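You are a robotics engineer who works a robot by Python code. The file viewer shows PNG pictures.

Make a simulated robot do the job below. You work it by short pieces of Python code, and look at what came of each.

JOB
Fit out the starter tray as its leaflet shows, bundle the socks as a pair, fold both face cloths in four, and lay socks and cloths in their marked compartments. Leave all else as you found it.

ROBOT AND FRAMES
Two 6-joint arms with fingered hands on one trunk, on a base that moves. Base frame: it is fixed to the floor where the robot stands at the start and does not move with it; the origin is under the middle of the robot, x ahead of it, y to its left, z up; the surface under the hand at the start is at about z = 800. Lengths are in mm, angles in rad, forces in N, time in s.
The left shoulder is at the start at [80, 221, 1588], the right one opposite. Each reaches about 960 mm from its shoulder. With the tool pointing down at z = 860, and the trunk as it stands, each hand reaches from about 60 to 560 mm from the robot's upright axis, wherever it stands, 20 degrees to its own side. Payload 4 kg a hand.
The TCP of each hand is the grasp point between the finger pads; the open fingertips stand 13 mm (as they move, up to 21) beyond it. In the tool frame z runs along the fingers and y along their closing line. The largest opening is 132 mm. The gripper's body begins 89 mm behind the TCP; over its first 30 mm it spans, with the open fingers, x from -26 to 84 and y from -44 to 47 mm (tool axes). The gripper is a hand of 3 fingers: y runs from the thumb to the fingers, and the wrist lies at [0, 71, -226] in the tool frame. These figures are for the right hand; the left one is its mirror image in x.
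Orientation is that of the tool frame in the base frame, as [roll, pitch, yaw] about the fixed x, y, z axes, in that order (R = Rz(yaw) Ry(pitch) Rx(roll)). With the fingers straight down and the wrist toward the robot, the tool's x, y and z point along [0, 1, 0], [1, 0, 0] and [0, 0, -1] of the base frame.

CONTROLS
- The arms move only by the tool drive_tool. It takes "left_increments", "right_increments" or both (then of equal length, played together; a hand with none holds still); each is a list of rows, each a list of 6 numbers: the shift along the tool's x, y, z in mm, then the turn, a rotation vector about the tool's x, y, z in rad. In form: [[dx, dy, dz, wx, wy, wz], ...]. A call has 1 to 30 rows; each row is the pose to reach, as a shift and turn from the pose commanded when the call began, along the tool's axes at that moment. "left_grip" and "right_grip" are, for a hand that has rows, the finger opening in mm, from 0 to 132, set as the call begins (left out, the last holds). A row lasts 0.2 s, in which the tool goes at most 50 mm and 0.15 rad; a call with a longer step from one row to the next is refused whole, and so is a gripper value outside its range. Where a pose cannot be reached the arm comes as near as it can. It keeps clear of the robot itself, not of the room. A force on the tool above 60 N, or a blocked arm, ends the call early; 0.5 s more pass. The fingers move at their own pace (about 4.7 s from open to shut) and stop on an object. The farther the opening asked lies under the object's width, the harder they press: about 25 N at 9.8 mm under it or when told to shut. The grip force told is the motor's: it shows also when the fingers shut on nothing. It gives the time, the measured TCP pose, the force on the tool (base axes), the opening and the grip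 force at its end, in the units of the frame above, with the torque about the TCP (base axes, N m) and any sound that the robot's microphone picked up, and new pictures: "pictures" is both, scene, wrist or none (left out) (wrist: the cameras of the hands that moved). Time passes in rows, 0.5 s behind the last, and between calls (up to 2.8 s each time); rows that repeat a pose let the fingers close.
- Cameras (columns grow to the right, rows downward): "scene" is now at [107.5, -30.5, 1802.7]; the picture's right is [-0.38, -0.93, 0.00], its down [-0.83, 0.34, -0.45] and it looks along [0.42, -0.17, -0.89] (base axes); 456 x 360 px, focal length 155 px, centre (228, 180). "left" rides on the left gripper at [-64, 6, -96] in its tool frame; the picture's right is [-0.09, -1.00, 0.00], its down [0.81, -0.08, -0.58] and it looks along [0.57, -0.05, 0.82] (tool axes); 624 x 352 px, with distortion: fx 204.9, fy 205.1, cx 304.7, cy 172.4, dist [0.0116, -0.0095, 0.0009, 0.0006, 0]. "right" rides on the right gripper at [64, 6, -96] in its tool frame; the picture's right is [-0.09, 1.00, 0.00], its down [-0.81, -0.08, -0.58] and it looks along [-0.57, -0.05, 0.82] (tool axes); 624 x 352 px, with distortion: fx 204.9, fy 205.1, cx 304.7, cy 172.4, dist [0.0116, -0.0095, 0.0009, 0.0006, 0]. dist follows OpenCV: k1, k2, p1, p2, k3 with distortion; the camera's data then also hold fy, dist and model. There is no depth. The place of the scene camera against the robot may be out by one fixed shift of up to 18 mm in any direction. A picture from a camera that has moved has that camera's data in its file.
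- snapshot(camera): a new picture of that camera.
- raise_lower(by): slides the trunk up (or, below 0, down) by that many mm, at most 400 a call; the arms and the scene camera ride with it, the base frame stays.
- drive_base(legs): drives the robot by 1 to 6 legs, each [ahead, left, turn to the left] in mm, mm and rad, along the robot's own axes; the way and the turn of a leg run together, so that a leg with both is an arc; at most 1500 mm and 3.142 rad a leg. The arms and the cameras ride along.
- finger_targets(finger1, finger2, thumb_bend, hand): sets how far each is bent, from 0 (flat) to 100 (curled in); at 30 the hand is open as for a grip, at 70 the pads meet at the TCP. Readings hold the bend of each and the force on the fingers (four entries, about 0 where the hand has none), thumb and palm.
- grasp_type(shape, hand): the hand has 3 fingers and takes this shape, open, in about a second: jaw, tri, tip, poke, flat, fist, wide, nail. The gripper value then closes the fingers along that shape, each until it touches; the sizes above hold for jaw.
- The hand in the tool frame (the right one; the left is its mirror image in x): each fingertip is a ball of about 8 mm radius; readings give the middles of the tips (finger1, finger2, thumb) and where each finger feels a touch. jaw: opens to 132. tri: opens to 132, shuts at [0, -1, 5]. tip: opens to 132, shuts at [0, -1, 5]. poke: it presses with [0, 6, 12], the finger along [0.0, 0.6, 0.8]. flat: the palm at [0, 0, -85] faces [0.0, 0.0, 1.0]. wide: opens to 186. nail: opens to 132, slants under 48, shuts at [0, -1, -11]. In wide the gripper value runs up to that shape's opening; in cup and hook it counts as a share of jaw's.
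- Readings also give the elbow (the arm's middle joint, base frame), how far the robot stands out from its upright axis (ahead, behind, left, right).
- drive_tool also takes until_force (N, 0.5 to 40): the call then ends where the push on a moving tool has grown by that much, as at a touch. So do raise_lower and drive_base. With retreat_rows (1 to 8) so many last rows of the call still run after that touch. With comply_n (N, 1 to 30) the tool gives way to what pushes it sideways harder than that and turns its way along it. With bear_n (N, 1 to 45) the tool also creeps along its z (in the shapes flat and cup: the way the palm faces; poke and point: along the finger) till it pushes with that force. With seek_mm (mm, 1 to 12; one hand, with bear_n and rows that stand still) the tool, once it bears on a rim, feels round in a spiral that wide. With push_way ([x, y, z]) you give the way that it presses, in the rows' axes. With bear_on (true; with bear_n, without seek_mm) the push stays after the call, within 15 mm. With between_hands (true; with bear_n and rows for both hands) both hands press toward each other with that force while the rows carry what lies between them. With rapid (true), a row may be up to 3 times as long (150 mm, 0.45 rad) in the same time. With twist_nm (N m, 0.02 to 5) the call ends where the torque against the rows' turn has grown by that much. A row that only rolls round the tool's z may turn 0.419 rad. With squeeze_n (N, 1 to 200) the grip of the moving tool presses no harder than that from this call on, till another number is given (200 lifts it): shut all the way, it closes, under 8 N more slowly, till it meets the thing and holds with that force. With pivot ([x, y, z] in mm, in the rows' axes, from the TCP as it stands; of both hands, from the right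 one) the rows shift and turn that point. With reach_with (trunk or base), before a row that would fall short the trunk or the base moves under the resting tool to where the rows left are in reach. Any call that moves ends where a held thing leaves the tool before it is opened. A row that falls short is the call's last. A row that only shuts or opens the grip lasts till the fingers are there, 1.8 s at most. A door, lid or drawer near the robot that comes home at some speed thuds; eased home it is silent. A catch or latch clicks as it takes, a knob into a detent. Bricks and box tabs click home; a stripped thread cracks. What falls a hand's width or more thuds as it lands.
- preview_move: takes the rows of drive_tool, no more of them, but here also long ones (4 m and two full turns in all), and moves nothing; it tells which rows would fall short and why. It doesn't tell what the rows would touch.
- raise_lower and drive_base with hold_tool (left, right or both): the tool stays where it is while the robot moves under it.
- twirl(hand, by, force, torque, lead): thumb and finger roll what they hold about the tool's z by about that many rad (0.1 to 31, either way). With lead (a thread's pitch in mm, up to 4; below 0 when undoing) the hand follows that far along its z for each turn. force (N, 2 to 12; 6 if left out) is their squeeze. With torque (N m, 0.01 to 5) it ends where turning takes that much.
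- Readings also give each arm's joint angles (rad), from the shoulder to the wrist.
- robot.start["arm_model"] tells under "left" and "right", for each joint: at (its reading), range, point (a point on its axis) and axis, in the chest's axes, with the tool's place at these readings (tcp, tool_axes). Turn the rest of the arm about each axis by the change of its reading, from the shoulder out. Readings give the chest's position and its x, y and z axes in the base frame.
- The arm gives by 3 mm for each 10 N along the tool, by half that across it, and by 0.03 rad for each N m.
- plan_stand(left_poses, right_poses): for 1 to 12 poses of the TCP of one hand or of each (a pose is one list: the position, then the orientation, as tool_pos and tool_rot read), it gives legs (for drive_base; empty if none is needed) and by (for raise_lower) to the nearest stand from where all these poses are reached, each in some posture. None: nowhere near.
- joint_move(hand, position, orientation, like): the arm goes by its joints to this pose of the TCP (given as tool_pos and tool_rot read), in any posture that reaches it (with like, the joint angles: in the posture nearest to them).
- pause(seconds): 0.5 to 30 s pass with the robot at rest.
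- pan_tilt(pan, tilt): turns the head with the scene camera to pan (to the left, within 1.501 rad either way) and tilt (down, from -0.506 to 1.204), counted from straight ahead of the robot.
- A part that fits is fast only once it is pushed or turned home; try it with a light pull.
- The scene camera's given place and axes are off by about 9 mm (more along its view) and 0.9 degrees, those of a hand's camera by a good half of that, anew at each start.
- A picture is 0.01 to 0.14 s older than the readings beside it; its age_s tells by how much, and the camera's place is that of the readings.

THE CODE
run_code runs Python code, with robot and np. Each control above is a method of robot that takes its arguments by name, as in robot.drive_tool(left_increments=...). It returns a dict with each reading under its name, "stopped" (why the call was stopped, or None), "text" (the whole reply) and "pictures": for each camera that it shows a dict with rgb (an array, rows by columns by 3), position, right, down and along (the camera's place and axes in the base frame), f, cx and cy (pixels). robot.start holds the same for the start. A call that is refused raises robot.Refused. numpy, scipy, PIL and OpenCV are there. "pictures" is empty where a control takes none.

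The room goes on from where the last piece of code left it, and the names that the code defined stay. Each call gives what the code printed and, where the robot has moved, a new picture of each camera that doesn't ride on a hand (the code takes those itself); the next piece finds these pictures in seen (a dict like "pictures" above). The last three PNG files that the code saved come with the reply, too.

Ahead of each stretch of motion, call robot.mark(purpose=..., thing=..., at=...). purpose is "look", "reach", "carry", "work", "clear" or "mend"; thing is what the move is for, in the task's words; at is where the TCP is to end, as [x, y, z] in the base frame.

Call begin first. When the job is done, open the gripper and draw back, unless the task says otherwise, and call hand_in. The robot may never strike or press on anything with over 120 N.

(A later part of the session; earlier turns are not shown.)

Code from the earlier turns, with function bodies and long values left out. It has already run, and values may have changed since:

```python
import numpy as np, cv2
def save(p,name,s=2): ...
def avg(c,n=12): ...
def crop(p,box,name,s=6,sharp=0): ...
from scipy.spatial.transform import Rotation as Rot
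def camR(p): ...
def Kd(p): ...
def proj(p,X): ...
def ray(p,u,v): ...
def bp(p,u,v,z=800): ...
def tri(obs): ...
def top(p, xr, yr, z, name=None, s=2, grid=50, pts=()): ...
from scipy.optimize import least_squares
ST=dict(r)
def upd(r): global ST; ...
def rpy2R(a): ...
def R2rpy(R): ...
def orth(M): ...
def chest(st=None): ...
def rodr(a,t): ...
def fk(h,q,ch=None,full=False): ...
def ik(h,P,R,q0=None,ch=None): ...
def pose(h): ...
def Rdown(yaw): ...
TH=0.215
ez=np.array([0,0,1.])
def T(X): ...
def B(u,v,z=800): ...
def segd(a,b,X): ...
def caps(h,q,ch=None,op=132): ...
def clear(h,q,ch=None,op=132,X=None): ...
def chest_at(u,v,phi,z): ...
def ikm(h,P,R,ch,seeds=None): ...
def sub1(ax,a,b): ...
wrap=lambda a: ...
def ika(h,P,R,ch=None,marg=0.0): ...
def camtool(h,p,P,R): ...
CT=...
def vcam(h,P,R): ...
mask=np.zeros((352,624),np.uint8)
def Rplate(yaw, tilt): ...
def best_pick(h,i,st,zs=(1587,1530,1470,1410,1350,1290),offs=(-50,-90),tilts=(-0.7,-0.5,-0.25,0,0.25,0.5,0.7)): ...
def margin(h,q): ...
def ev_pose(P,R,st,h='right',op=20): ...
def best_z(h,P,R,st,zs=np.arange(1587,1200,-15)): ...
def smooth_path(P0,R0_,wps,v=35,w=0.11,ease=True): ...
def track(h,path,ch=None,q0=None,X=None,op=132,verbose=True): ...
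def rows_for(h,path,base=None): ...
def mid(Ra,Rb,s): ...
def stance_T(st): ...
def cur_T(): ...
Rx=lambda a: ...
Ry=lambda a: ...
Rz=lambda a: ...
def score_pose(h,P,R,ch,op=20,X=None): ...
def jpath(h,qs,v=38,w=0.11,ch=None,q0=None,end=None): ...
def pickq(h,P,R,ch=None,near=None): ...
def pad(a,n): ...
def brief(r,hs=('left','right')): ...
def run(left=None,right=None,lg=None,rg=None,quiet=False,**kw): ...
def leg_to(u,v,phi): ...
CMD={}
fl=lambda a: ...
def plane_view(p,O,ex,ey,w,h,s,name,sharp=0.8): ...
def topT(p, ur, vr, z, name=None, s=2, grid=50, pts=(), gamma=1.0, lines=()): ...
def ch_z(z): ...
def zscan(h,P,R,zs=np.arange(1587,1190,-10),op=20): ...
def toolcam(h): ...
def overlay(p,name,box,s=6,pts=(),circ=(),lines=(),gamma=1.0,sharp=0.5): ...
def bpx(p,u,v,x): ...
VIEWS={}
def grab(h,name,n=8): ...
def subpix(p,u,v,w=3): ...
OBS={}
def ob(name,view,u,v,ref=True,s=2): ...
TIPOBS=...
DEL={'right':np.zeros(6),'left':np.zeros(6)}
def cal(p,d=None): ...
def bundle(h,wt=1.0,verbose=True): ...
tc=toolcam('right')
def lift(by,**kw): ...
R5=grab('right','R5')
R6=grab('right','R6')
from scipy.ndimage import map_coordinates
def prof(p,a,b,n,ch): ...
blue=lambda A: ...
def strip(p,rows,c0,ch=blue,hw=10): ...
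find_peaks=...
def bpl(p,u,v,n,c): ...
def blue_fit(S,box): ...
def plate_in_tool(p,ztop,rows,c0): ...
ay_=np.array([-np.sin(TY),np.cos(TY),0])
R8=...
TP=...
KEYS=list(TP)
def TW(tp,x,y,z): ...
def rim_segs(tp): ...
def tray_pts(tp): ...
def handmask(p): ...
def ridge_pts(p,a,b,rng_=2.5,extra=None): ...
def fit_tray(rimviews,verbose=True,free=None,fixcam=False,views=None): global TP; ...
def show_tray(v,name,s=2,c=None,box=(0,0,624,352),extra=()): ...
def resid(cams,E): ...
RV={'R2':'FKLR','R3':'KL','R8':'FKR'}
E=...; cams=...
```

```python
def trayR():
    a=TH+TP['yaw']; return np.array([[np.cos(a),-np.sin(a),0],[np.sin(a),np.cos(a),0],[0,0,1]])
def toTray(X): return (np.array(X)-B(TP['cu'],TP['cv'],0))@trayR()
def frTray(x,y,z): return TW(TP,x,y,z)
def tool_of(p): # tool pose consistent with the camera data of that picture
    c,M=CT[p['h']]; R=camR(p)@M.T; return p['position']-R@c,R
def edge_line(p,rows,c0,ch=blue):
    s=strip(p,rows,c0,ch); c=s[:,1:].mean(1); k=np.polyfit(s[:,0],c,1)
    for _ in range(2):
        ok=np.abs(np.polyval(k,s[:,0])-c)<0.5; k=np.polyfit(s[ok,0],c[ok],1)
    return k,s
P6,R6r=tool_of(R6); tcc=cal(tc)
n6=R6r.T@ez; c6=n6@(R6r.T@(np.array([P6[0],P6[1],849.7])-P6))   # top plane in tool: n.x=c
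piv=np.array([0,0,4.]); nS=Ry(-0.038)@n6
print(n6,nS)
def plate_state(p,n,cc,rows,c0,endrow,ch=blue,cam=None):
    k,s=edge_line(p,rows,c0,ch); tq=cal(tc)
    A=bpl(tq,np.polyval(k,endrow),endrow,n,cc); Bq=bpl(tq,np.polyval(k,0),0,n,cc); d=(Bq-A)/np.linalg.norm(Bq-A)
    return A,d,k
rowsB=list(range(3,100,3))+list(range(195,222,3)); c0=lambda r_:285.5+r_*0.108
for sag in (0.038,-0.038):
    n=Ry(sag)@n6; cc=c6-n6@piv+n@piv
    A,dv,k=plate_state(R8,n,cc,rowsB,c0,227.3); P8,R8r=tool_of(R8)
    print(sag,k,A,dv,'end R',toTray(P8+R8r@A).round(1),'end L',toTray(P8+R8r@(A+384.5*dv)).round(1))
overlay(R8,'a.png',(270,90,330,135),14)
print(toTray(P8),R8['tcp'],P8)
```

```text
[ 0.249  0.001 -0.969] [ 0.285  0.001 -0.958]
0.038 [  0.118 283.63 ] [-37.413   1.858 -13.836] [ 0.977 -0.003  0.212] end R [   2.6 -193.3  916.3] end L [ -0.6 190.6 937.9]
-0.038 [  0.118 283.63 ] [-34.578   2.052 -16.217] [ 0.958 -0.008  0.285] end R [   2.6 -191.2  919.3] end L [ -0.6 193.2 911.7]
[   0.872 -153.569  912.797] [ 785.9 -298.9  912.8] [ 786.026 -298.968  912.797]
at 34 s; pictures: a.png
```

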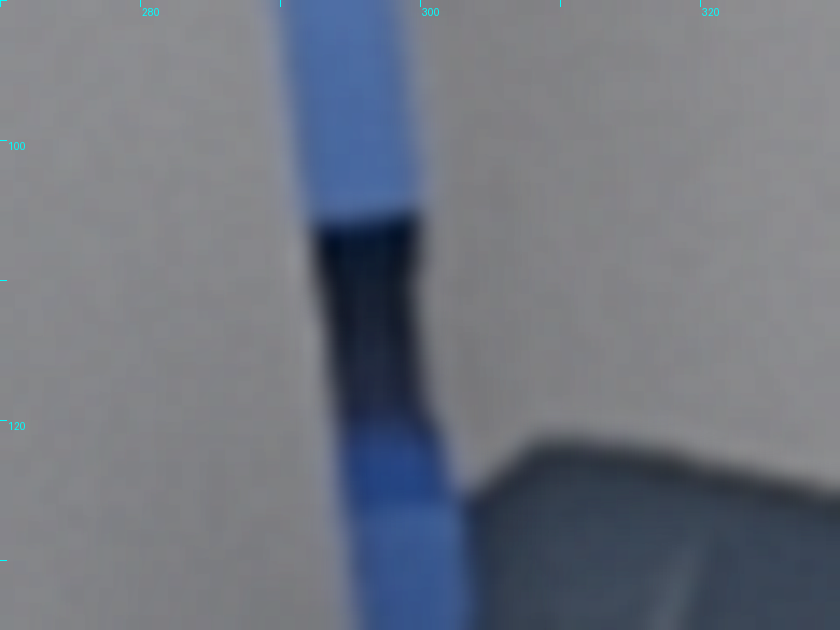

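```python
def feats(p,c0,r0=95,r1=235):
    y,t=prof(p,(c0(r0),r0),(c0(r1),r1),1401,lambda A:A[...,2]-0.5*A[...,0]); g=np.gradient(y); rr=r0+(r1-r0)*t
    pk,_=find_peaks(np.abs(g),height=0.5); return [(float(round(rr[i],1)),float(round(g[i],1))) for i in pk]
k5,_=edge_line(R5,list(range(3,100,3))+list(range(130,205,3)),lambda r_:285+r_*0.105); print(feats(R5,lambda r_:np.polyval(k5,r_)))
k8,_=edge_line(R8,rowsB,c0); print(feats(R8,lambda r_:np.polyval(k8,r_)))
c5=cal(R5); print([bp(c5,np.polyval(k5,r_),r_,849.7).round(1) for r_ in (104.7,121.6,211.2)])
for dz in (0,1,2,3):
    n=Ry(-0.038)@n6; cc=c6-n6@piv+n@piv+dz
    print(dz,[toTray(P8+R8r@bpl(tcc,np.polyval(k8,r_),r_,n,cc)).round(1) for r_ in(105.3,126.3,227.4)])
print('slot bottom',toTray(bp(cal(R8),296.6,115,900.5)),'top',toTray(bp(cal(R8),297.2,115,919)))
```

```text
[(104.8, -2.9), (108.0, 0.7), (118.0, 1.9), (211.6, -2.0)]
[(105.8, -3.1), (120.7, 1.6), (227.4, -1.5)]
[array([641.4, 151.1, 849.7]), array([641.3, 142.2, 849.7]), array([640.2,  85.1, 849.7])]
0 [array([   2. , -124.4,  918. ]), array([   2.1, -134.2,  918.2]), array([   2.6, -191.3,  919.3])]
1 [array([   2. , -124.4,  919. ]), array([   2.1, -134.1,  919.2]), array([   2.6, -190.6,  920.3])]
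2 [array([   2. , -124.4,  920. ]), array([   2.1, -134. ,  920.2]), array([   2.5, -189.9,  921.3])]
3 [array([   2. , -124.4,  921. ]), array([   2.1, -133.8,  921.2]), array([   2.5, -189.2,  922.3])]
slot bottom [   1.744 -129.952  900.5  ] top [   2.061 -128.808  919.   ]
at 34 s; pictures: none, as the robot has not moved
```

```python
nB=Ry(-0.038)@n6; cB=c6-n6@piv+nB@piv+1.2
def blue_state(p):
    k,_=edge_line(p,rowsB,c0); fe=feats(p,lambda r_:np.polyval(k,r_)); er=[a for a,g in fe if a>215 and g<0]; er=er[0] if er else 227.4
    A=bpl(tcc,np.polyval(k,er),er,nB,cB); Bq=bpl(tcc,np.polyval(k,0),0,nB,cB); d=(Bq-A)/np.linalg.norm(Bq-A)
    P,R=tool_of(p); a=toTray(P+R@A); b=toTray(P+R@(A+384.5*d)); print('feats',fe,'k',k,'\n R end',a.round(1),'L end',b.round(1)); return a,b,P,R
def correct(h,P,R,dR,Xfrom,Xto):
    """move so that world point Xfrom (riding with the tool) lands on Xto with extra world rotation dR; applied on the commanded pose"""
    Pc,Rc=CMD.get(h) or pose(h); Pn=Xto+dR@(P-Xfrom)
    return Pc+(Pn-P),dR@Rc
a_,b_,P,R=blue_state(R8); Rt_=trayR()
dR=rodr(Rt_[:,1],-0.015)@rodr(Rt_[:,0],0.010)@Rz((b_[0]-a_[0])/384.5)
tgt=correct('right',P,R,dR,frTray(*a_),frTray(0,-192.3,a_[2]-2))
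print(tgt[0]-CMD['right'][0],zscan('right',*tgt)[:3])
r=run(right=[tgt])
r=lift(-12,until_force=3); brief(r,('right',))
R9=grab('right','R9'); a_,b_,P,R=blue_state(R9); show_tray('R9','a.png',2)
```

```text
feats [(105.8, -3.1), (120.7, 1.6), (227.4, -1.5)] k [  0.118 283.63 ] 
 R end [   2.5 -190.5  920.5] L end [ -0.7 193.9 912.9]
[-1.703 -2.164 -1.65 ] ['1587:c328 e0.59 w0.16', '1577:c322 e0.68 w0.10', '1567:c316 e0.75 w0.05']
t=34.5 stopped=None chest z=1588
 right pos [ 784.4 -300.3  911.2] rpy [ 3.056 -0.278  1.805] F [ 0.8 -0.3 -0.2] M [ 0.    0.12 -0.03] w 1.6 gf 25.4 q [ 1.37  0.59  0.    0.59 -0.03 -1.85 -0.51]
 >> right joints allow a turn about the tool's z of: [3.491, -2.443]
t=36.2 stopped=None chest z=1576
 right pos [ 783.8 -300.1  899. ] rpy [ 3.056 -0.278  1.805] F [ 1.1  0.1 -0.3] M [-0.06  0.15  0.02] w 1.6 gf 24.5 q [ 1.37  0.59  0.    0.6  -0.03 -1.85 -0.51]
feats [(106.0, -3.3), (120.8, 1.8), (227.5, -1.6)] k [  0.124 282.41 ] 
 R end [  -0.1 -191.4  906.5] L end [ -2.2 193.  902.4]
at 36 s; pictures: scene, a.png
```

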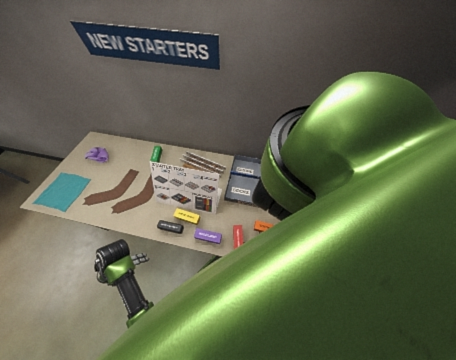

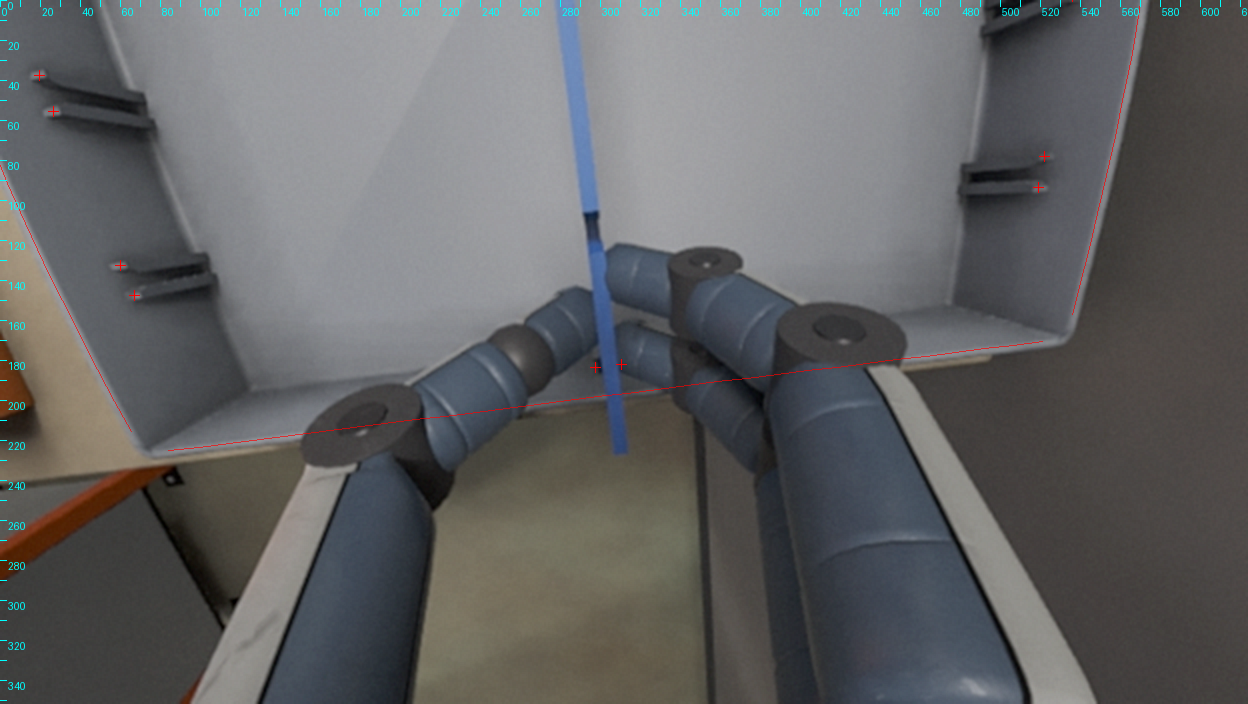

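```python
TP_all=dict(TP)
def local_tray(v,ws='FKR',extra=None):
    """tray x,y,yaw as seen in one view"""
    tp=dict(TP)
    for it in range(2):
        segs=rim_segs(tp); E=[]; c=cal(VIEWS[v])
        for w in ws:
            pts=ridge_pts(VIEWS[v],*segs[w],extra=extra)
            if len(pts)>2:
                K,dd=Kd(VIEWS[v]); nn=cv2.undistortPointsIter(pts[:,None],K,dd,None,None,(3,50,1e-9))[:,0]; E.append((w,np.c_[nn,np.ones(len(nn))]))
        def f(x):
            t=dict(tp); t.update(cu=x[0],cv=x[1],yaw=x[2]/200); sg=rim_segs(t); out=[(x-[TP['cu'],TP['cv'],TP['yaw']*200])/5]
            for w,nn in E:
                a,b=sg[w]; N=camR(c).T@np.cross(a-c['position'],b-c['position']); N/=np.linalg.norm(N[:2]); out.append(205*(nn@N)/0.3)
            return np.concatenate(out)
        s=least_squares(f,[tp['cu'],tp['cv'],tp['yaw']*200],loss='soft_l1'); tp.update(cu=s.x[0],cv=s.x[1],yaw=s.x[2]/200)
    print(v,'local',round(tp['cu'],1),round(tp['cv'],1),round(tp['yaw'],4),[(w,len(n)) for w,n in E],'rms',(np.std(s.fun[3:])*0.3).round(2))
    return tp
local_tray('R8'); local_tray('R9'); print(ST['right_fingertips'],ST['right_finger forces'])
overlay(R9,'a.png',(250,150,350,240),10,pts=proj(cal(R9),np.array(list(tray_pts(TP).values()))),lines=[proj(cal(R9),np.array(rim_segs(TP)['R']))],gamma=0.6)
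S6=avg('scene',10); o_=blue_fit(S6,(232,168,262,185)); crop(S6,(215,145,275,210),'b.png',14)
```

```text
R8 local 702.8 -306.4 0.0031 [('F', 26), ('K', 22), ('R', 5)] rms 0.67
R9 local 703.4 -306.7 0.0015 [('F', 18), ('K', 21), ('R', 8)] rms 0.95
[[12.2, 8.0, 4.6], [-11.8, 8.3, 4.0], [-0.3, -7.2, 2.7]] [12.2, 12.0, 0.1, 0.0, 24.3, 0.1]
at 36 s; pictures: a.png, b.png
```

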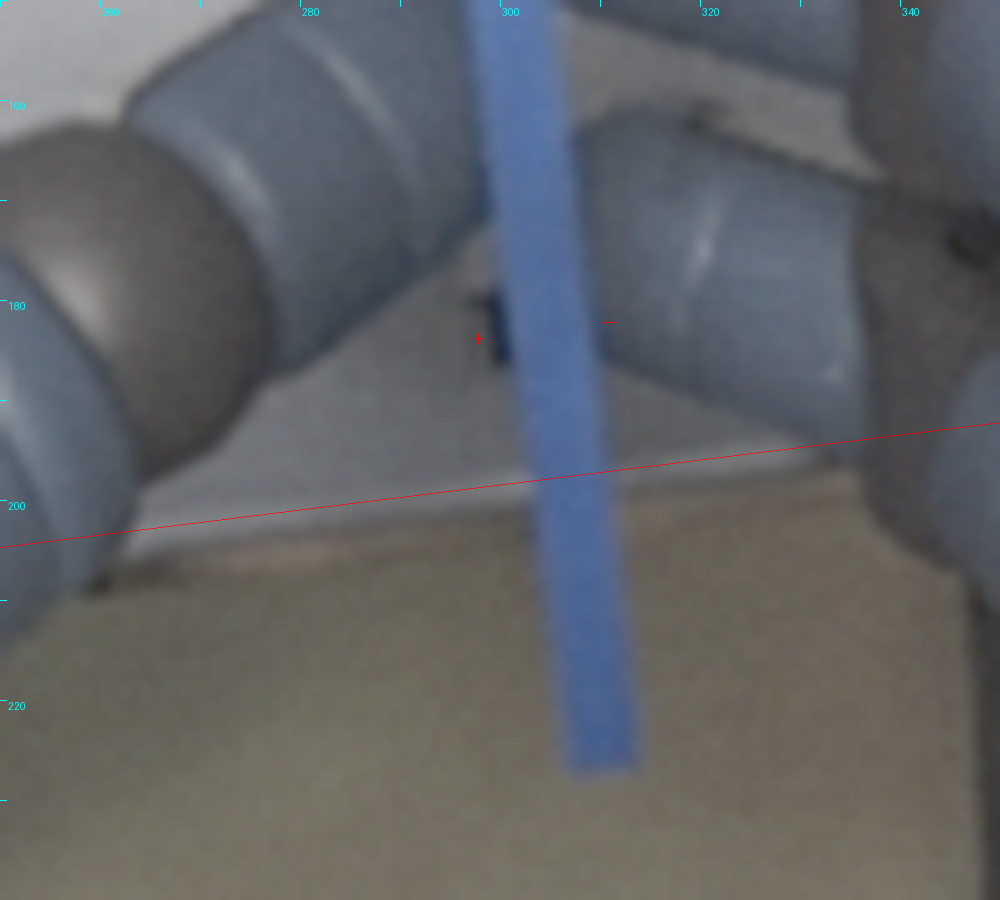

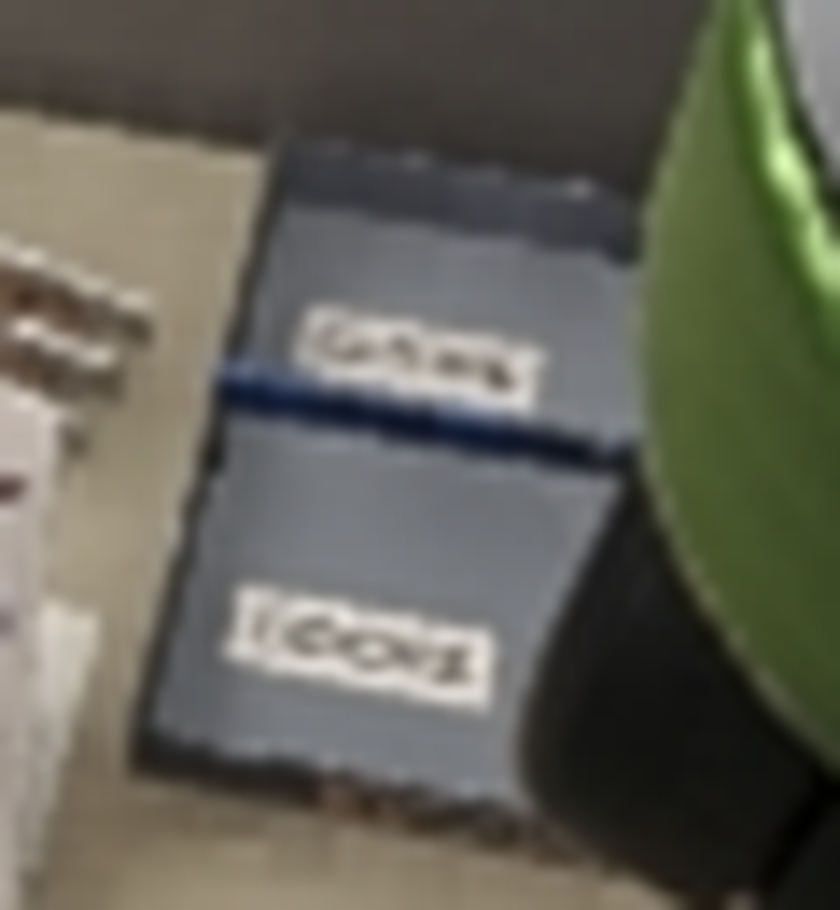

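```python
dR=Rz(((b_[0]-a_[0])-1.2)/384.5)
tgt=correct('right',P,R,dR,frTray(*a_),frTray(0.3,-192.8,a_[2]))
robot.mark(purpose='work',thing='blue divider',at=fl(tgt[0]-[0,0,62]))
r=run(right=[tgt])
r=lift(-32,until_force=4); brief(r,('right',)); print(ST['right_fingertips'],ST['right_finger forces'])
R10=grab('right','R10'); a_,b_,P,R=blue_state(R10); show_tray('R10','a.png',2)
overlay(R10,'b.png',(250,150,350,240),10,pts=proj(cal(R10),np.array(list(tray_pts(TP).values()))),gamma=0.6)
S7=avg('scene',10); crop(S7,(215,145,275,210),'c.png',14)
```

```text
t=36.7 stopped=None chest z=1576
 right pos [ 784.8 -300.9  898.9] rpy [ 3.056 -0.277  1.798] F [ 1.   0.1 -0.3] M [-0.06  0.15  0.01] w 1.6 gf 24.8 q [ 1.37  0.6   0.    0.59 -0.03 -1.85 -0.5 ]
 >> right joints allow a turn about the tool's z of: [3.491, -2.443]
t=39.5 stopped=None chest z=1543
 right pos [ 785.  -301.1  867. ] rpy [ 3.058 -0.277  1.796] F [ 0.   0.  -0.1] M [-0.05 -0.01 -0.05] w 1.2 gf 25.4 q [ 1.37  0.6   0.    0.59 -0.03 -1.85 -0.5 ]
[[12.5, 7.4, 4.3], [-11.8, 8.3, 4.0], [-0.3, -6.6, 4.1]] [12.3, 10.9, 0.1, 0.1, 23.4, 0.1]
feats [(106.2, -3.6), (120.2, 1.8), (227.2, -1.7)] k [  0.133 279.962] 
 R end [   0.1 -192.5  874.4] L end [ -1.2 192.  869.2]
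at 39 s; pictures: scene, a.png, b.png, c.png
```

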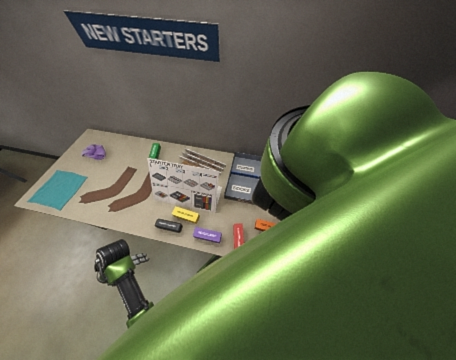

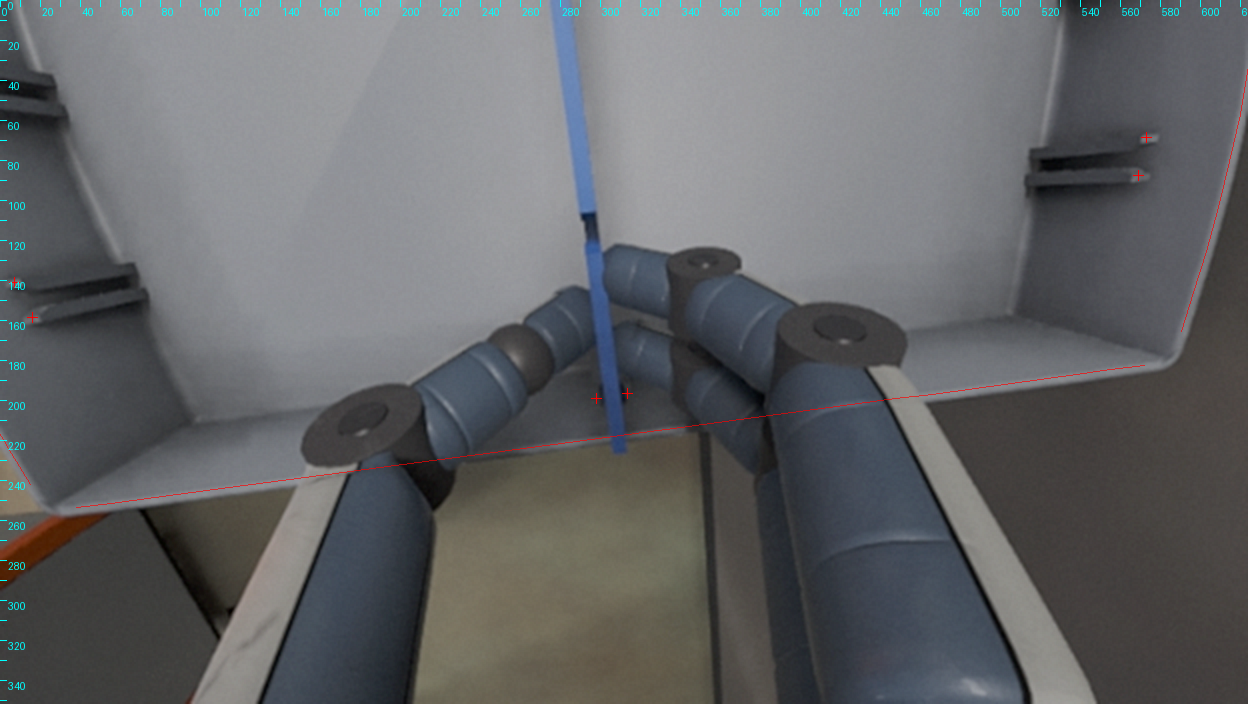

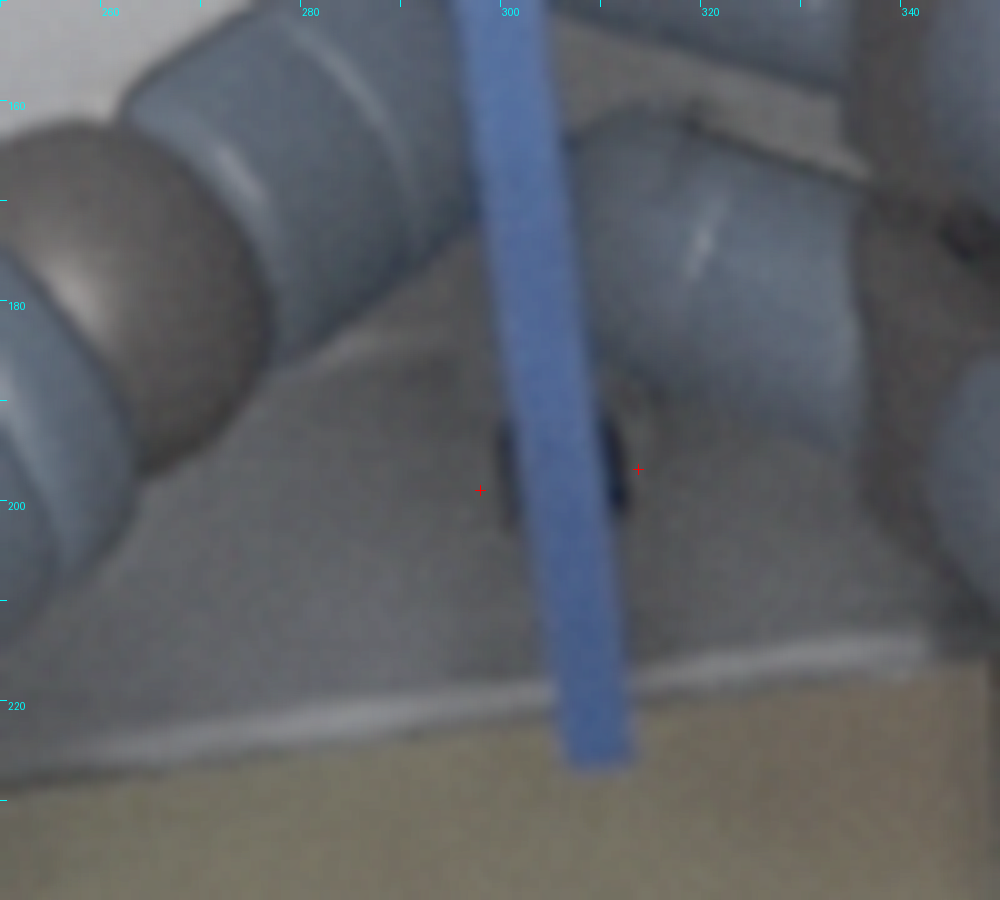

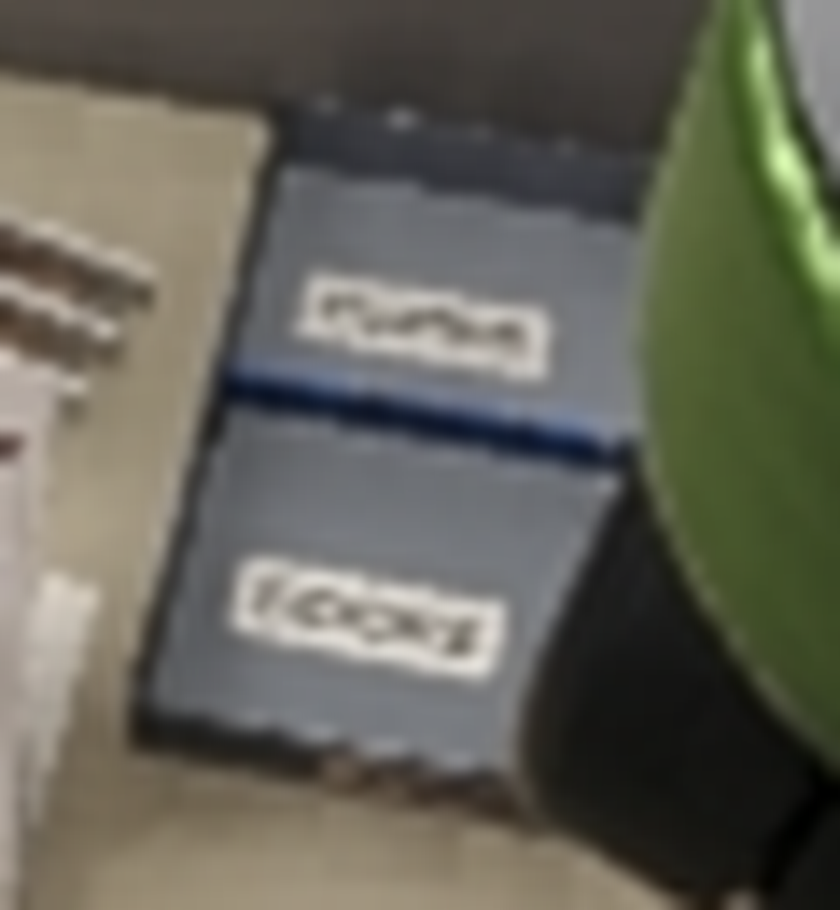

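```python
r=lift(-34,until_force=6); brief(r,('right',)); print(ST['right_fingertips'],ST['right_finger forces'])
R11=grab('right','R11'); a_,b_,P,R=blue_state(R11); show_tray('R11','a.png',2)
S8=avg('scene',10); crop(S8,(215,140,275,205),'c.png',14)
```

```text
t=42.4 stopped=None chest z=1510
 right pos [ 785.3 -301.3  835.7] rpy [ 3.058 -0.277  1.796] F [-0.6  0.7  5.6] M [-0.05  0.06 -0.02] w 1.2 gf 25.0 q [ 1.37  0.6   0.    0.59 -0.03 -1.85 -0.5 ]
[[12.5, 7.4, 4.3], [-11.8, 8.3, 4.0], [-0.3, -6.6, 4.1]] [13.3, 11.1, 0.1, 0.1, 25.1, 0.0]
feats [(106.2, -3.4), (120.8, 1.7), (227.1, -0.6)] k [  0.13  280.514] 
 R end [   0.4 -192.6  843. ] L end [  0.1 191.9 838.2]
at 42 s; pictures: scene, a.png, c.png
```

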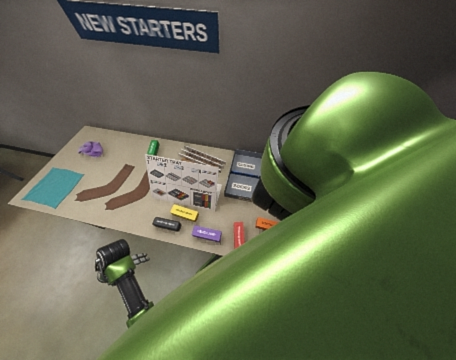

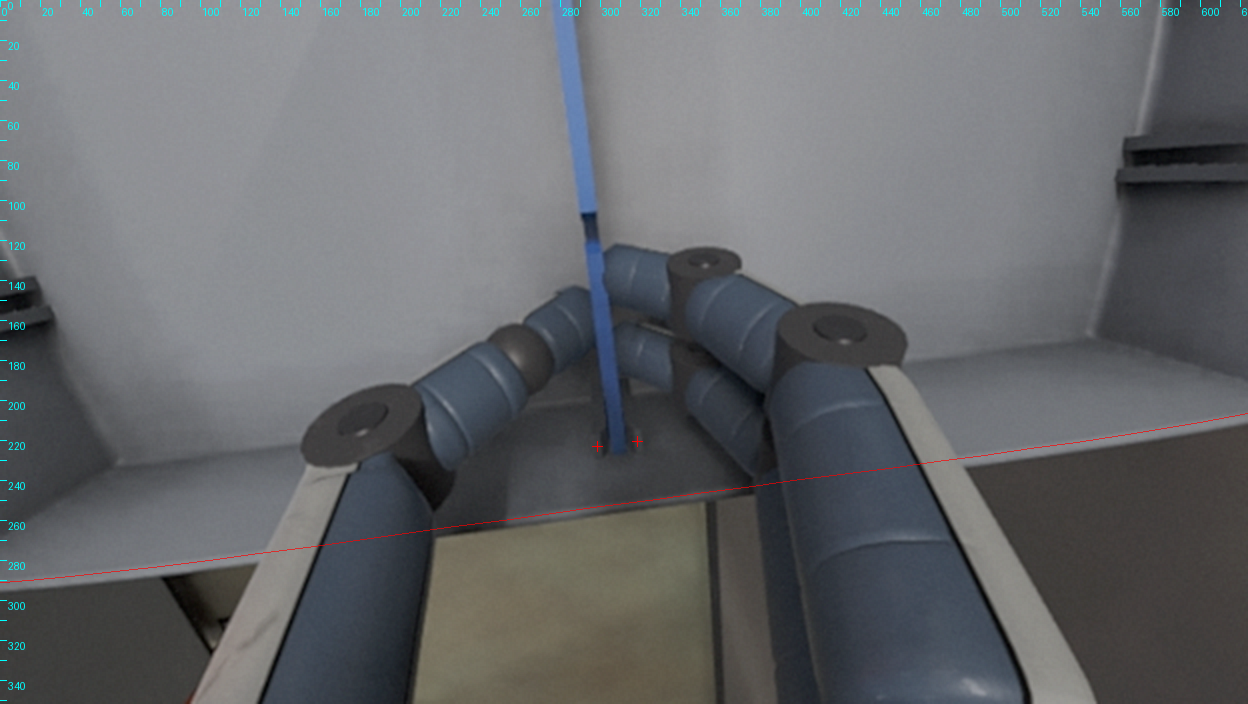

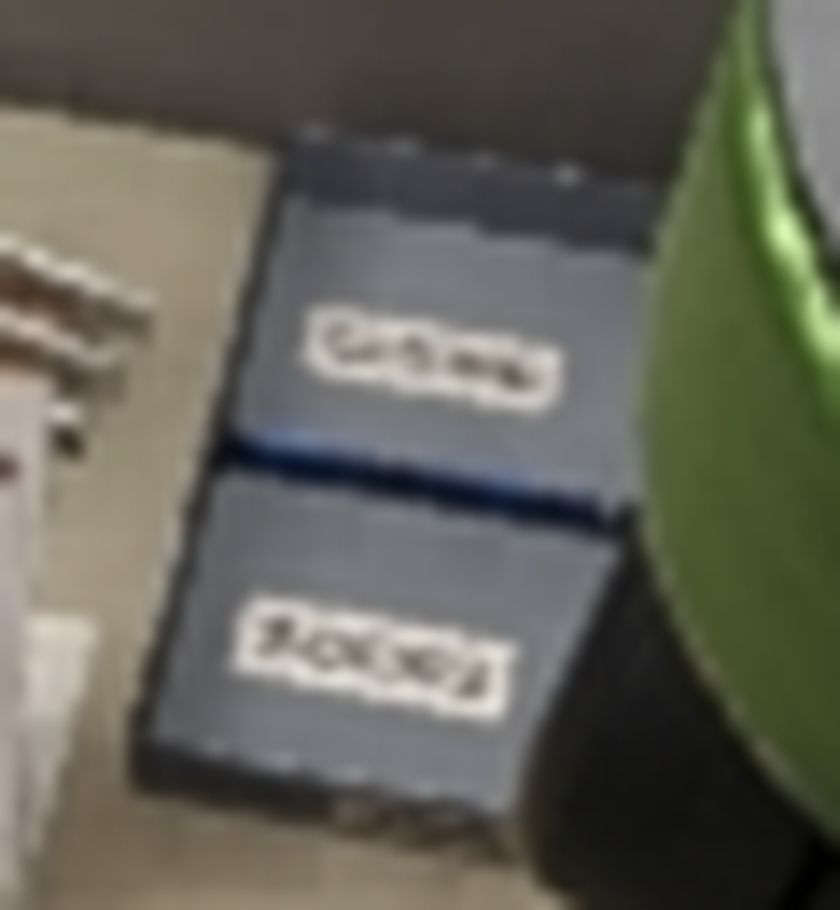

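```python
TWt=0.7; RW=Rplate(-0.017,TWt)
def white_grasp(i,off=-55,bias=1.0):
    x0={1:681.2+0.017*(276-128),2:721.8+0.017*(276-113),3:761.9+0.017*(276-96)}[i]
    tipc=np.array([x0+0.017*off+bias,276+off,849.8-12.7]); return tipc-5*RW[:,2]
for i in (3,2,1): print(i,white_grasp(i).round(1),zscan('right',white_grasp(i),RW,np.arange(1500,1250,-15)))
```

```text
3 [765.  217.8 840.9] ['1380:c56 e0.43 w0.36', '1365:c53 e0.57 w0.30', '1350:c54 e0.67 w0.25', '1335:c56 e0.75 w0.22', '1320:c58 e0.82 w0.18', '1305:c61 e0.88 w0.15', '1290:c62 e0.93 w0.12', '1275:c65 e0.97 w0.10', '1260:c66 e1.02 w0.07']
2 [724.6 217.8 840.9] ['1425:c43 e0.51 w0.41', '1410:c41 e0.64 w0.35', '1395:c42 e0.74 w0.31', '1380:c44 e0.82 w0.27', '1365:c46 e0.89 w0.24', '1350:c48 e0.95 w0.21', '1335:c50 e1.01 w0.18', '1320:c52 e1.06 w0.15', '1305:c53 e1.10 w0.12', '1290:c55 e1.14 w0.10', '1275:c57 e1.18 w0.08', '1260:c59 e1.22 w0.05']
1 [683.7 217.8 840.9] ['1470:c32 e0.49 w0.49', '1455:c30 e0.64 w0.43', '1440:c30 e0.75 w0.39', '1425:c32 e0.84 w0.35', '1410:c35 e0.91 w0.31', '1395:c36 e0.98 w0.28', '1380:c38 e1.04 w0.25', '1365:c40 e1.10 w0.22', '1350:c42 e1.15 w0.19', '1335:c44 e1.19 w0.17', '1320:c44 e1.24 w0.14', '1305:c45 e1.28 w0.12', '1290:c46 e1.31 w0.09', '1275:c48 e1.35 w0.07', '1260:c49 e1.38 w0.05']
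at 42 s; pictures: none, as the robot has not moved
```

```python
robot.mark(purpose='clear',thing='blue divider',at=fl(pose('right')[0]+[0,0,55]))
Pc,Rc=CMD['right']
r=run(right=[(Pc+[0,0,1.5],Rc)],rg=15,quiet=True)
r=lift(58); brief(r,('right',))
Pg3=white_grasp(3); zt3=ST['chest position'][2]; dzp=zt3-1345
Phi=Pg3+[0,0,dzp]
Pm=B(735,-190,985); Rm=rodr(ay_,-0.3)@Rplate(0.1,0.5)
qm=pickq('right',Pm,Rm); qe=pickq('right',Phi,RW); print(qm,qe,Phi)
p1=jpath('right',[qm]); w=track('right',p1,op=15); print(np.array([toTray(p) for p,_ in p1]).round())
p2=jpath('right',[qe],q0=qm); track('right',p2,q0=qm,op=15)
print(robot.preview_move(right_increments=rows_for('right',p1+p2))['text'])
```

```text
t=45.0 stopped=None chest z=1567
 right pos [ 784.2 -301.3  892.1] rpy [ 3.058 -0.278  1.796] F [ 0.9  0.3 -0.7] M [-0.01  0.15  0.01] w 14.4 gf 0.1 q [ 1.37  0.59  0.    0.61 -0.03 -1.86 -0.5 ]
[ 0.95   0.275  0.     1.331  0.504 -1.974 -0.013] [ 0.625  0.737  0.     0.708  0.891 -1.768  0.346] [ 764.97   217.779 1062.724]
right 9 rows {'clear': 152.94, 'marg': 0.03, 'jump': 0.09} end q [ 0.95  0.27  0.    1.33  0.5  -1.97 -0.01]
[[   6. -140.  896.]
 [  23. -107.  903.]
 [  36.  -73.  912.]
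 [  44.  -37.  922.]
 [  49.   -2.  934.]
 [  49.   33.  948.]
 [  45.   68.  962.]
 [  37.  102.  978.]
 [  33.  116.  985.]]
right 8 rows {'clear': 146.15, 'marg': 0.05, 'jump': 0.09} end q [ 0.63  0.74  0.    0.71  0.89 -1.77  0.35]
every row is in reach
right fingertips at the last pose, as now bent (base frame): [[781.0, 230.0, 1065.0], [780.0, 211.0, 1050.0], [748.0, 220.0, 1059.0]]
at 45 s; pictures: scene
```

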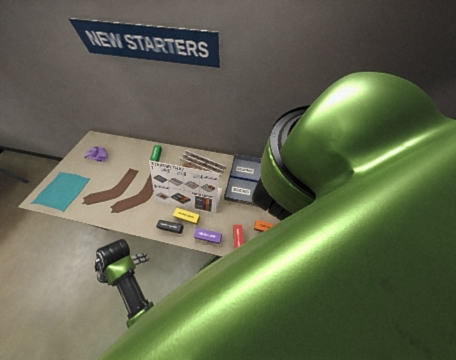

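```python
robot.mark(purpose='reach',thing='white divider',at=fl(Pg3))
r=run(right=p1)
R12=grab('right','R12',10); show_tray('R12','a.png',2,extra=[(frTray(0,-192,843),frTray(0,192,843))])
uv=proj(cal(R12),frTray(0,190,835))[0].astype(int); overlay(R12,'b.png',(uv[0]-45,max(0,uv[1]-35),uv[0]+45,uv[1]+45),10,gamma=0.6)
```

```text
t=47.7 stopped=None chest z=1567
 right pos [758.1 -29.2 983.7] rpy [ 2.8   -0.508  1.836] F [ 1.7 -0.3 -0.3] M [0.11 0.26 0.08] w 14.4 gf 0.1 q [ 0.96  0.26  0.    1.35  0.5  -1.98 -0.02]
 >> right joints allow a turn about the tool's z of: [2.967, -2.967]
at 48 s; pictures: scene, a.png, b.png
```

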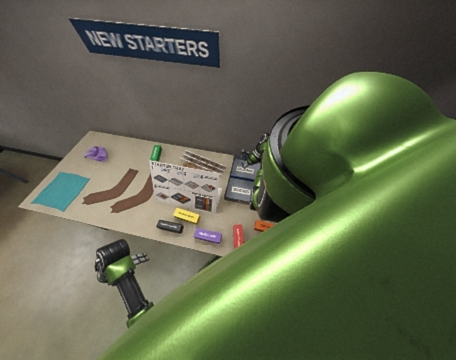

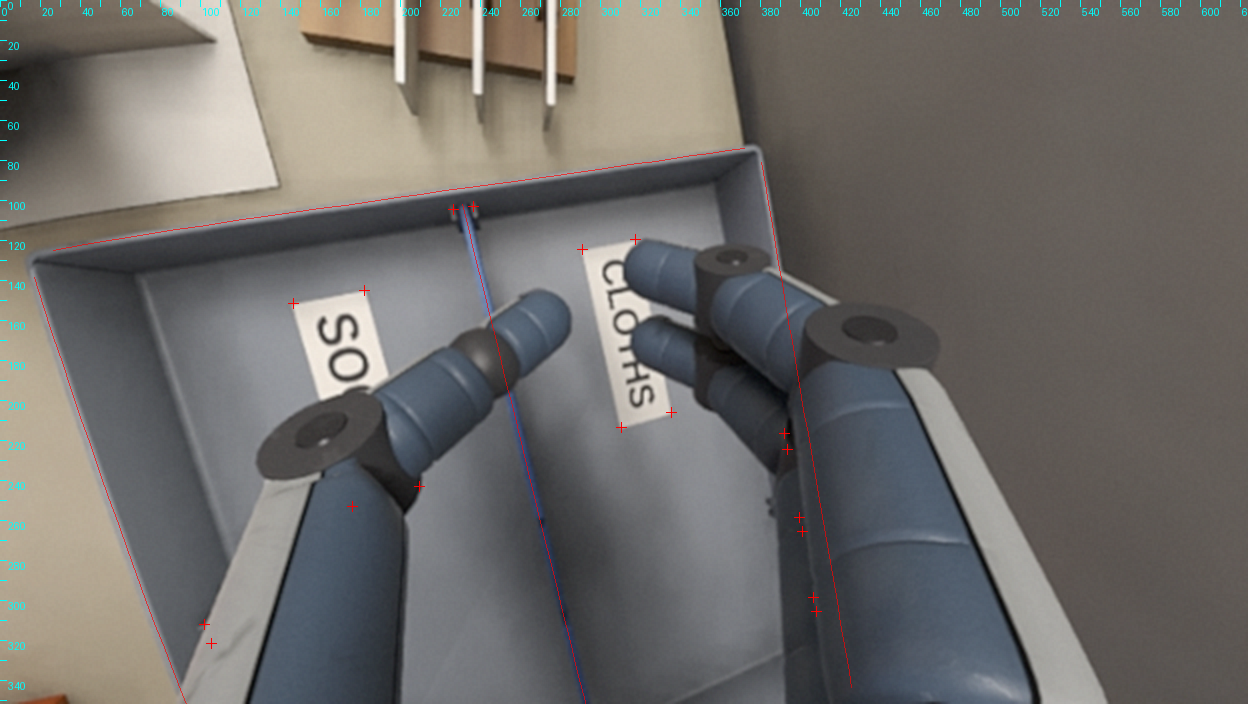

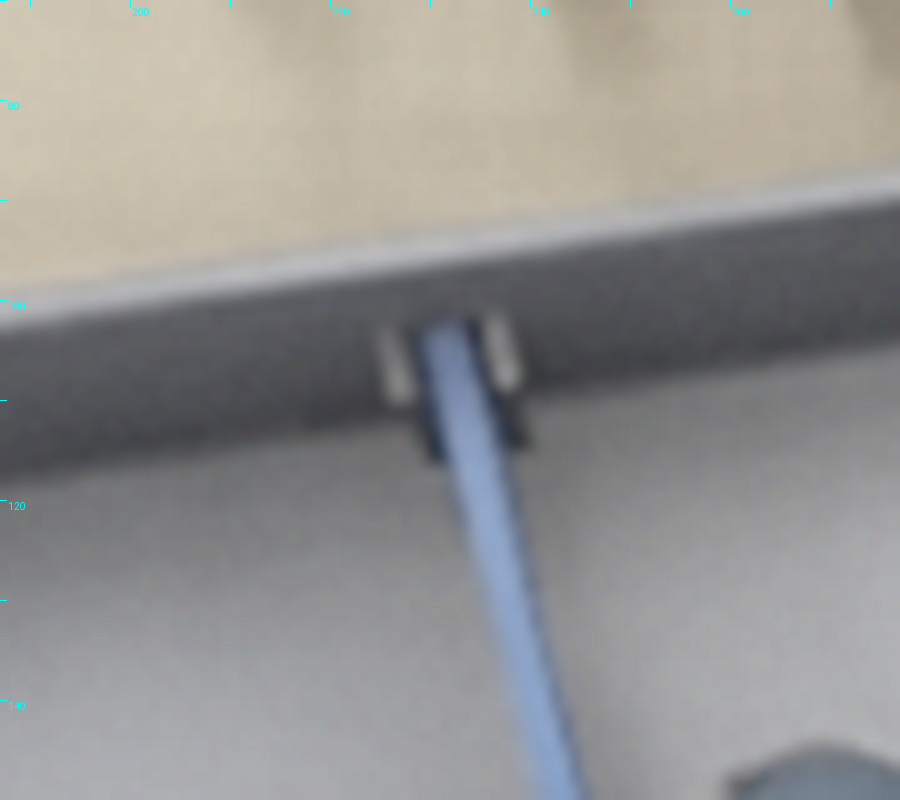

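```python
p2=jpath('right',[qe]); p2[-1]=(Phi,RW)
r=run(right=p2,quiet=True)
r=lift(-(Phi[2]-Pg3[2]-30)); brief(r)
R13=grab('right','R13'); 
def white_line(i): 
    x0={1:681.2+0.017*(276-128),2:721.8+0.017*(276-113),3:761.9+0.017*(276-96)}[i]
    return np.array([[x0+0.017*(y-276),y,849.8] for y in np.linspace(96,456,30)])
overlay(R13,'a.png',(0,0,624,352),2,lines=[proj(cal(R13),white_line(i)) for i in(1,2,3)])
```

```text
t=52.9 stopped=None chest z=1376
 left pos [-16.8 195.1 807.9] rpy [ 3.138 -0.002  1.176] F [-1.4  0.3  0.8] M [-0.03 -0.25  0.  ] w 131.8 gf 0.0 q [-0.13 -0.25  0.    2.02 -0.71 -1.8  -1.61]
 right pos [765.4 217.4 870.6] rpy [-3.142 -0.698  1.552] F [ 2.5 -0.1  0.6] M [0.01 0.3  0.2 ] w 14.4 gf 0.1 q [ 0.63  0.71  0.    0.76  0.9  -1.78  0.36]
at 53 s; pictures: scene, a.png
```

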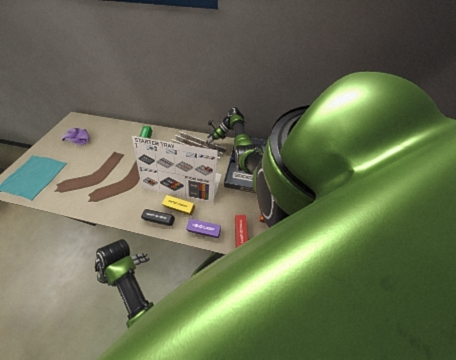

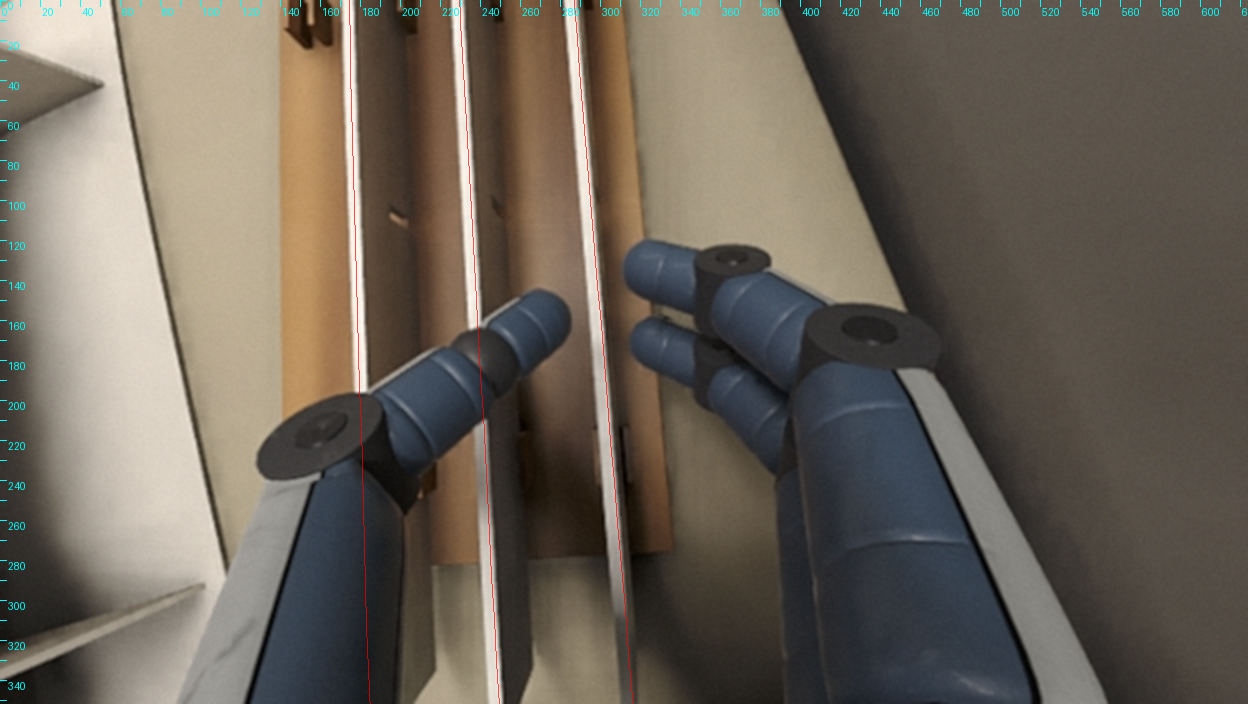

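```python
white=lambda A:A[...,0]+A[...,1]+A[...,2]
def white_meas(p,i):
    c=cal(p); uv=proj(c,white_line(i)); ok=np.isfinite(uv[:,0])&(uv[:,1]>-20)&(uv[:,1]<380); uv=uv[ok][::-1]
    k,s=edge_line(p,list(range(5,130,4))+list(range(205,280,4)),lambda r_:np.interp(r_,uv[:,1],uv[:,0]),white)
    X=np.array([bp(c,np.polyval(k,r_),r_,849.8) for r_ in(5,275)]); sl=(X[0,0]-X[1,0])/(X[0,1]-X[1,1]); return X,sl
Xw,sl=white_meas(R13,3); xw=np.interp(221,Xw[::-1,1],Xw[::-1,0]); print(Xw,sl,xw)
Pc,Rc=CMD['right']; P,R=pose('right')
r=run(right=[(Pc+[xw+1.0-P[0],0,0],Rc)],quiet=True)
r=lift(-30,until_force=4); brief(r,('right',)); print(ST['right_finger forces'])
assert r['stopped'] is None
Pc,Rc=CMD['right']
r=run(right=[(Pc+[-1.6,0,0],Rc)]*3,rg=0,squeeze_n=25); print(ST['right_finger forces'],ST['right_fingertips'])
R14=grab('right','R14'); save(R14,'a.png',2)
```

```text
[[764.691 330.143 849.8  ]
 [761.281 150.457 849.8  ]] 0.01897779239441255 762.6193395019088
t=56.1 stopped=None chest z=1345
 right pos [763.6 217.  840.4] rpy [-3.142 -0.698  1.552] F [ 2.1 -0.1  0.7] M [-0.01  0.24  0.16] w 14.4 gf 0.1 q [ 0.63  0.7   0.    0.78  0.9  -1.79  0.37]
[0.1, 0.1, 0.0, 0.0, 0.1, 0.0]
t=57.4 stopped=None chest z=1345
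 right pos [762.5 217.5 839.7] rpy [-3.142 -0.698  1.55 ] F [ 2.9 -0.6  0.6] M [0.06 0.16 0.05] w 0.0 gf 24.9 q [ 0.63  0.7   0.    0.79  0.9  -1.79  0.38]
 >> right joints allow a turn about the tool's z of: [2.443, -3.665]
[13.4, 12.5, 0.0, 0.0, 24.6, 0.0] [[12.1, 5.3, 4.8], [-11.3, 7.3, 4.9], [0.4, -8.1, 2.3]]
at 57 s; pictures: scene, a.png
```

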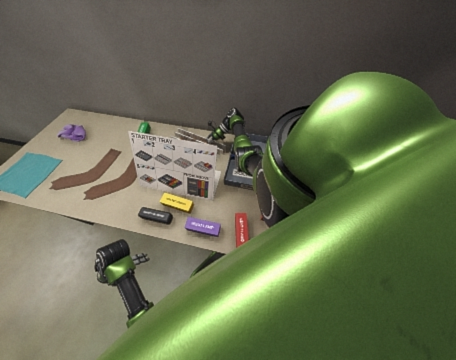

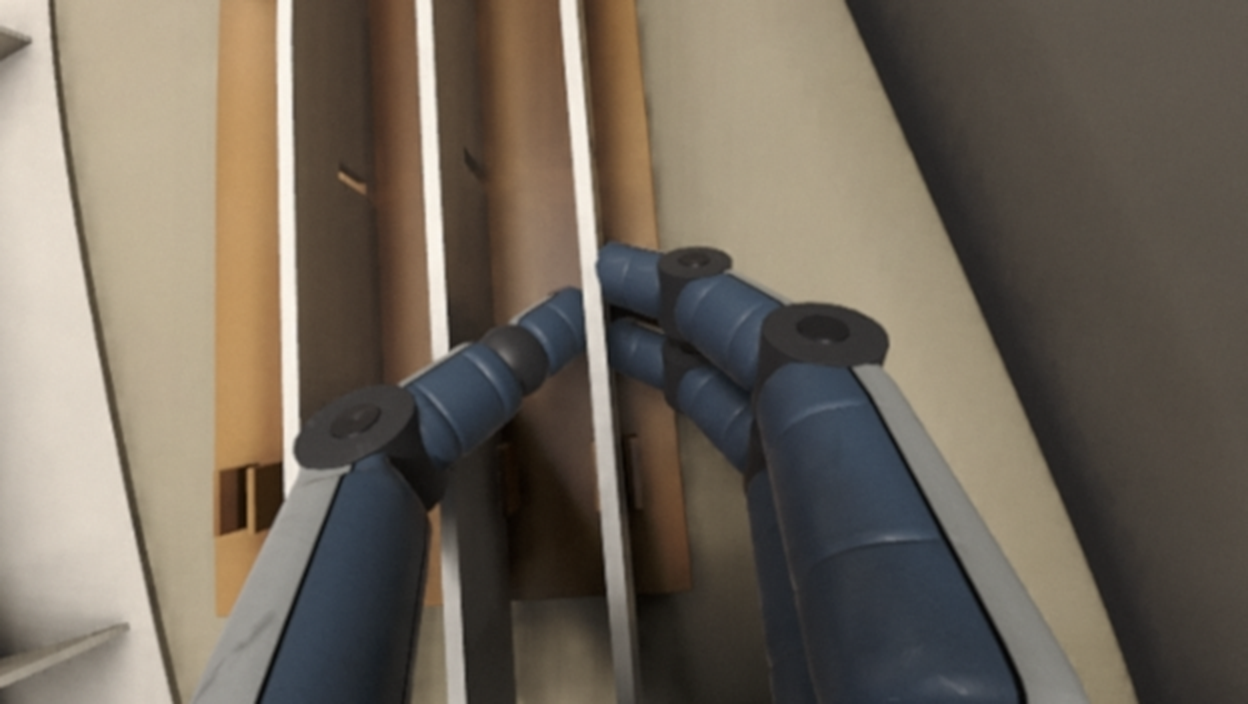

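```python
robot.mark(purpose='carry',thing='white divider',at=fl(frTray(-58,-131,835)))
r=lift(25,until_force=6); brief(r,('right',))
assert r['stopped'] is None
r=lift(60); brief(r,('right',)); print(ST['right_finger forces'],ST['right_fingertips'])
R15=grab('right','R15'); save(R15,'a.png',2)
overlay(R14,'b.png',(260,0,340,352),4,gamma=0.7); overlay(R15,'c.png',(260,0,340,352),4,gamma=0.7)
```

```text
t=59.5 stopped=None chest z=1370
 right pos [762.4 217.4 864.7] rpy [-3.142 -0.698  1.552] F [ 2.  -0.3 -0.1] M [0.03 0.24 0.12] w 0.0 gf 24.6 q [ 0.63  0.7   0.    0.78  0.9  -1.79  0.37]
t=61.0 stopped=None chest z=1431
 right pos [762.2 217.4 924.7] rpy [-3.142 -0.698  1.552] F [ 1.8  0.  -0.4] M [0.03 0.22 0.11] w 0.0 gf 24.6 q [ 0.63  0.7   0.    0.78  0.9  -1.79  0.37]
[12.8, 12.9, 0.0, 0.1, 25.6, 0.1] [[12.1, 5.3, 4.8], [-11.3, 7.3, 4.9], [0.4, -8.1, 2.3]]
at 61 s; pictures: scene, a.png, b.png, c.png
```

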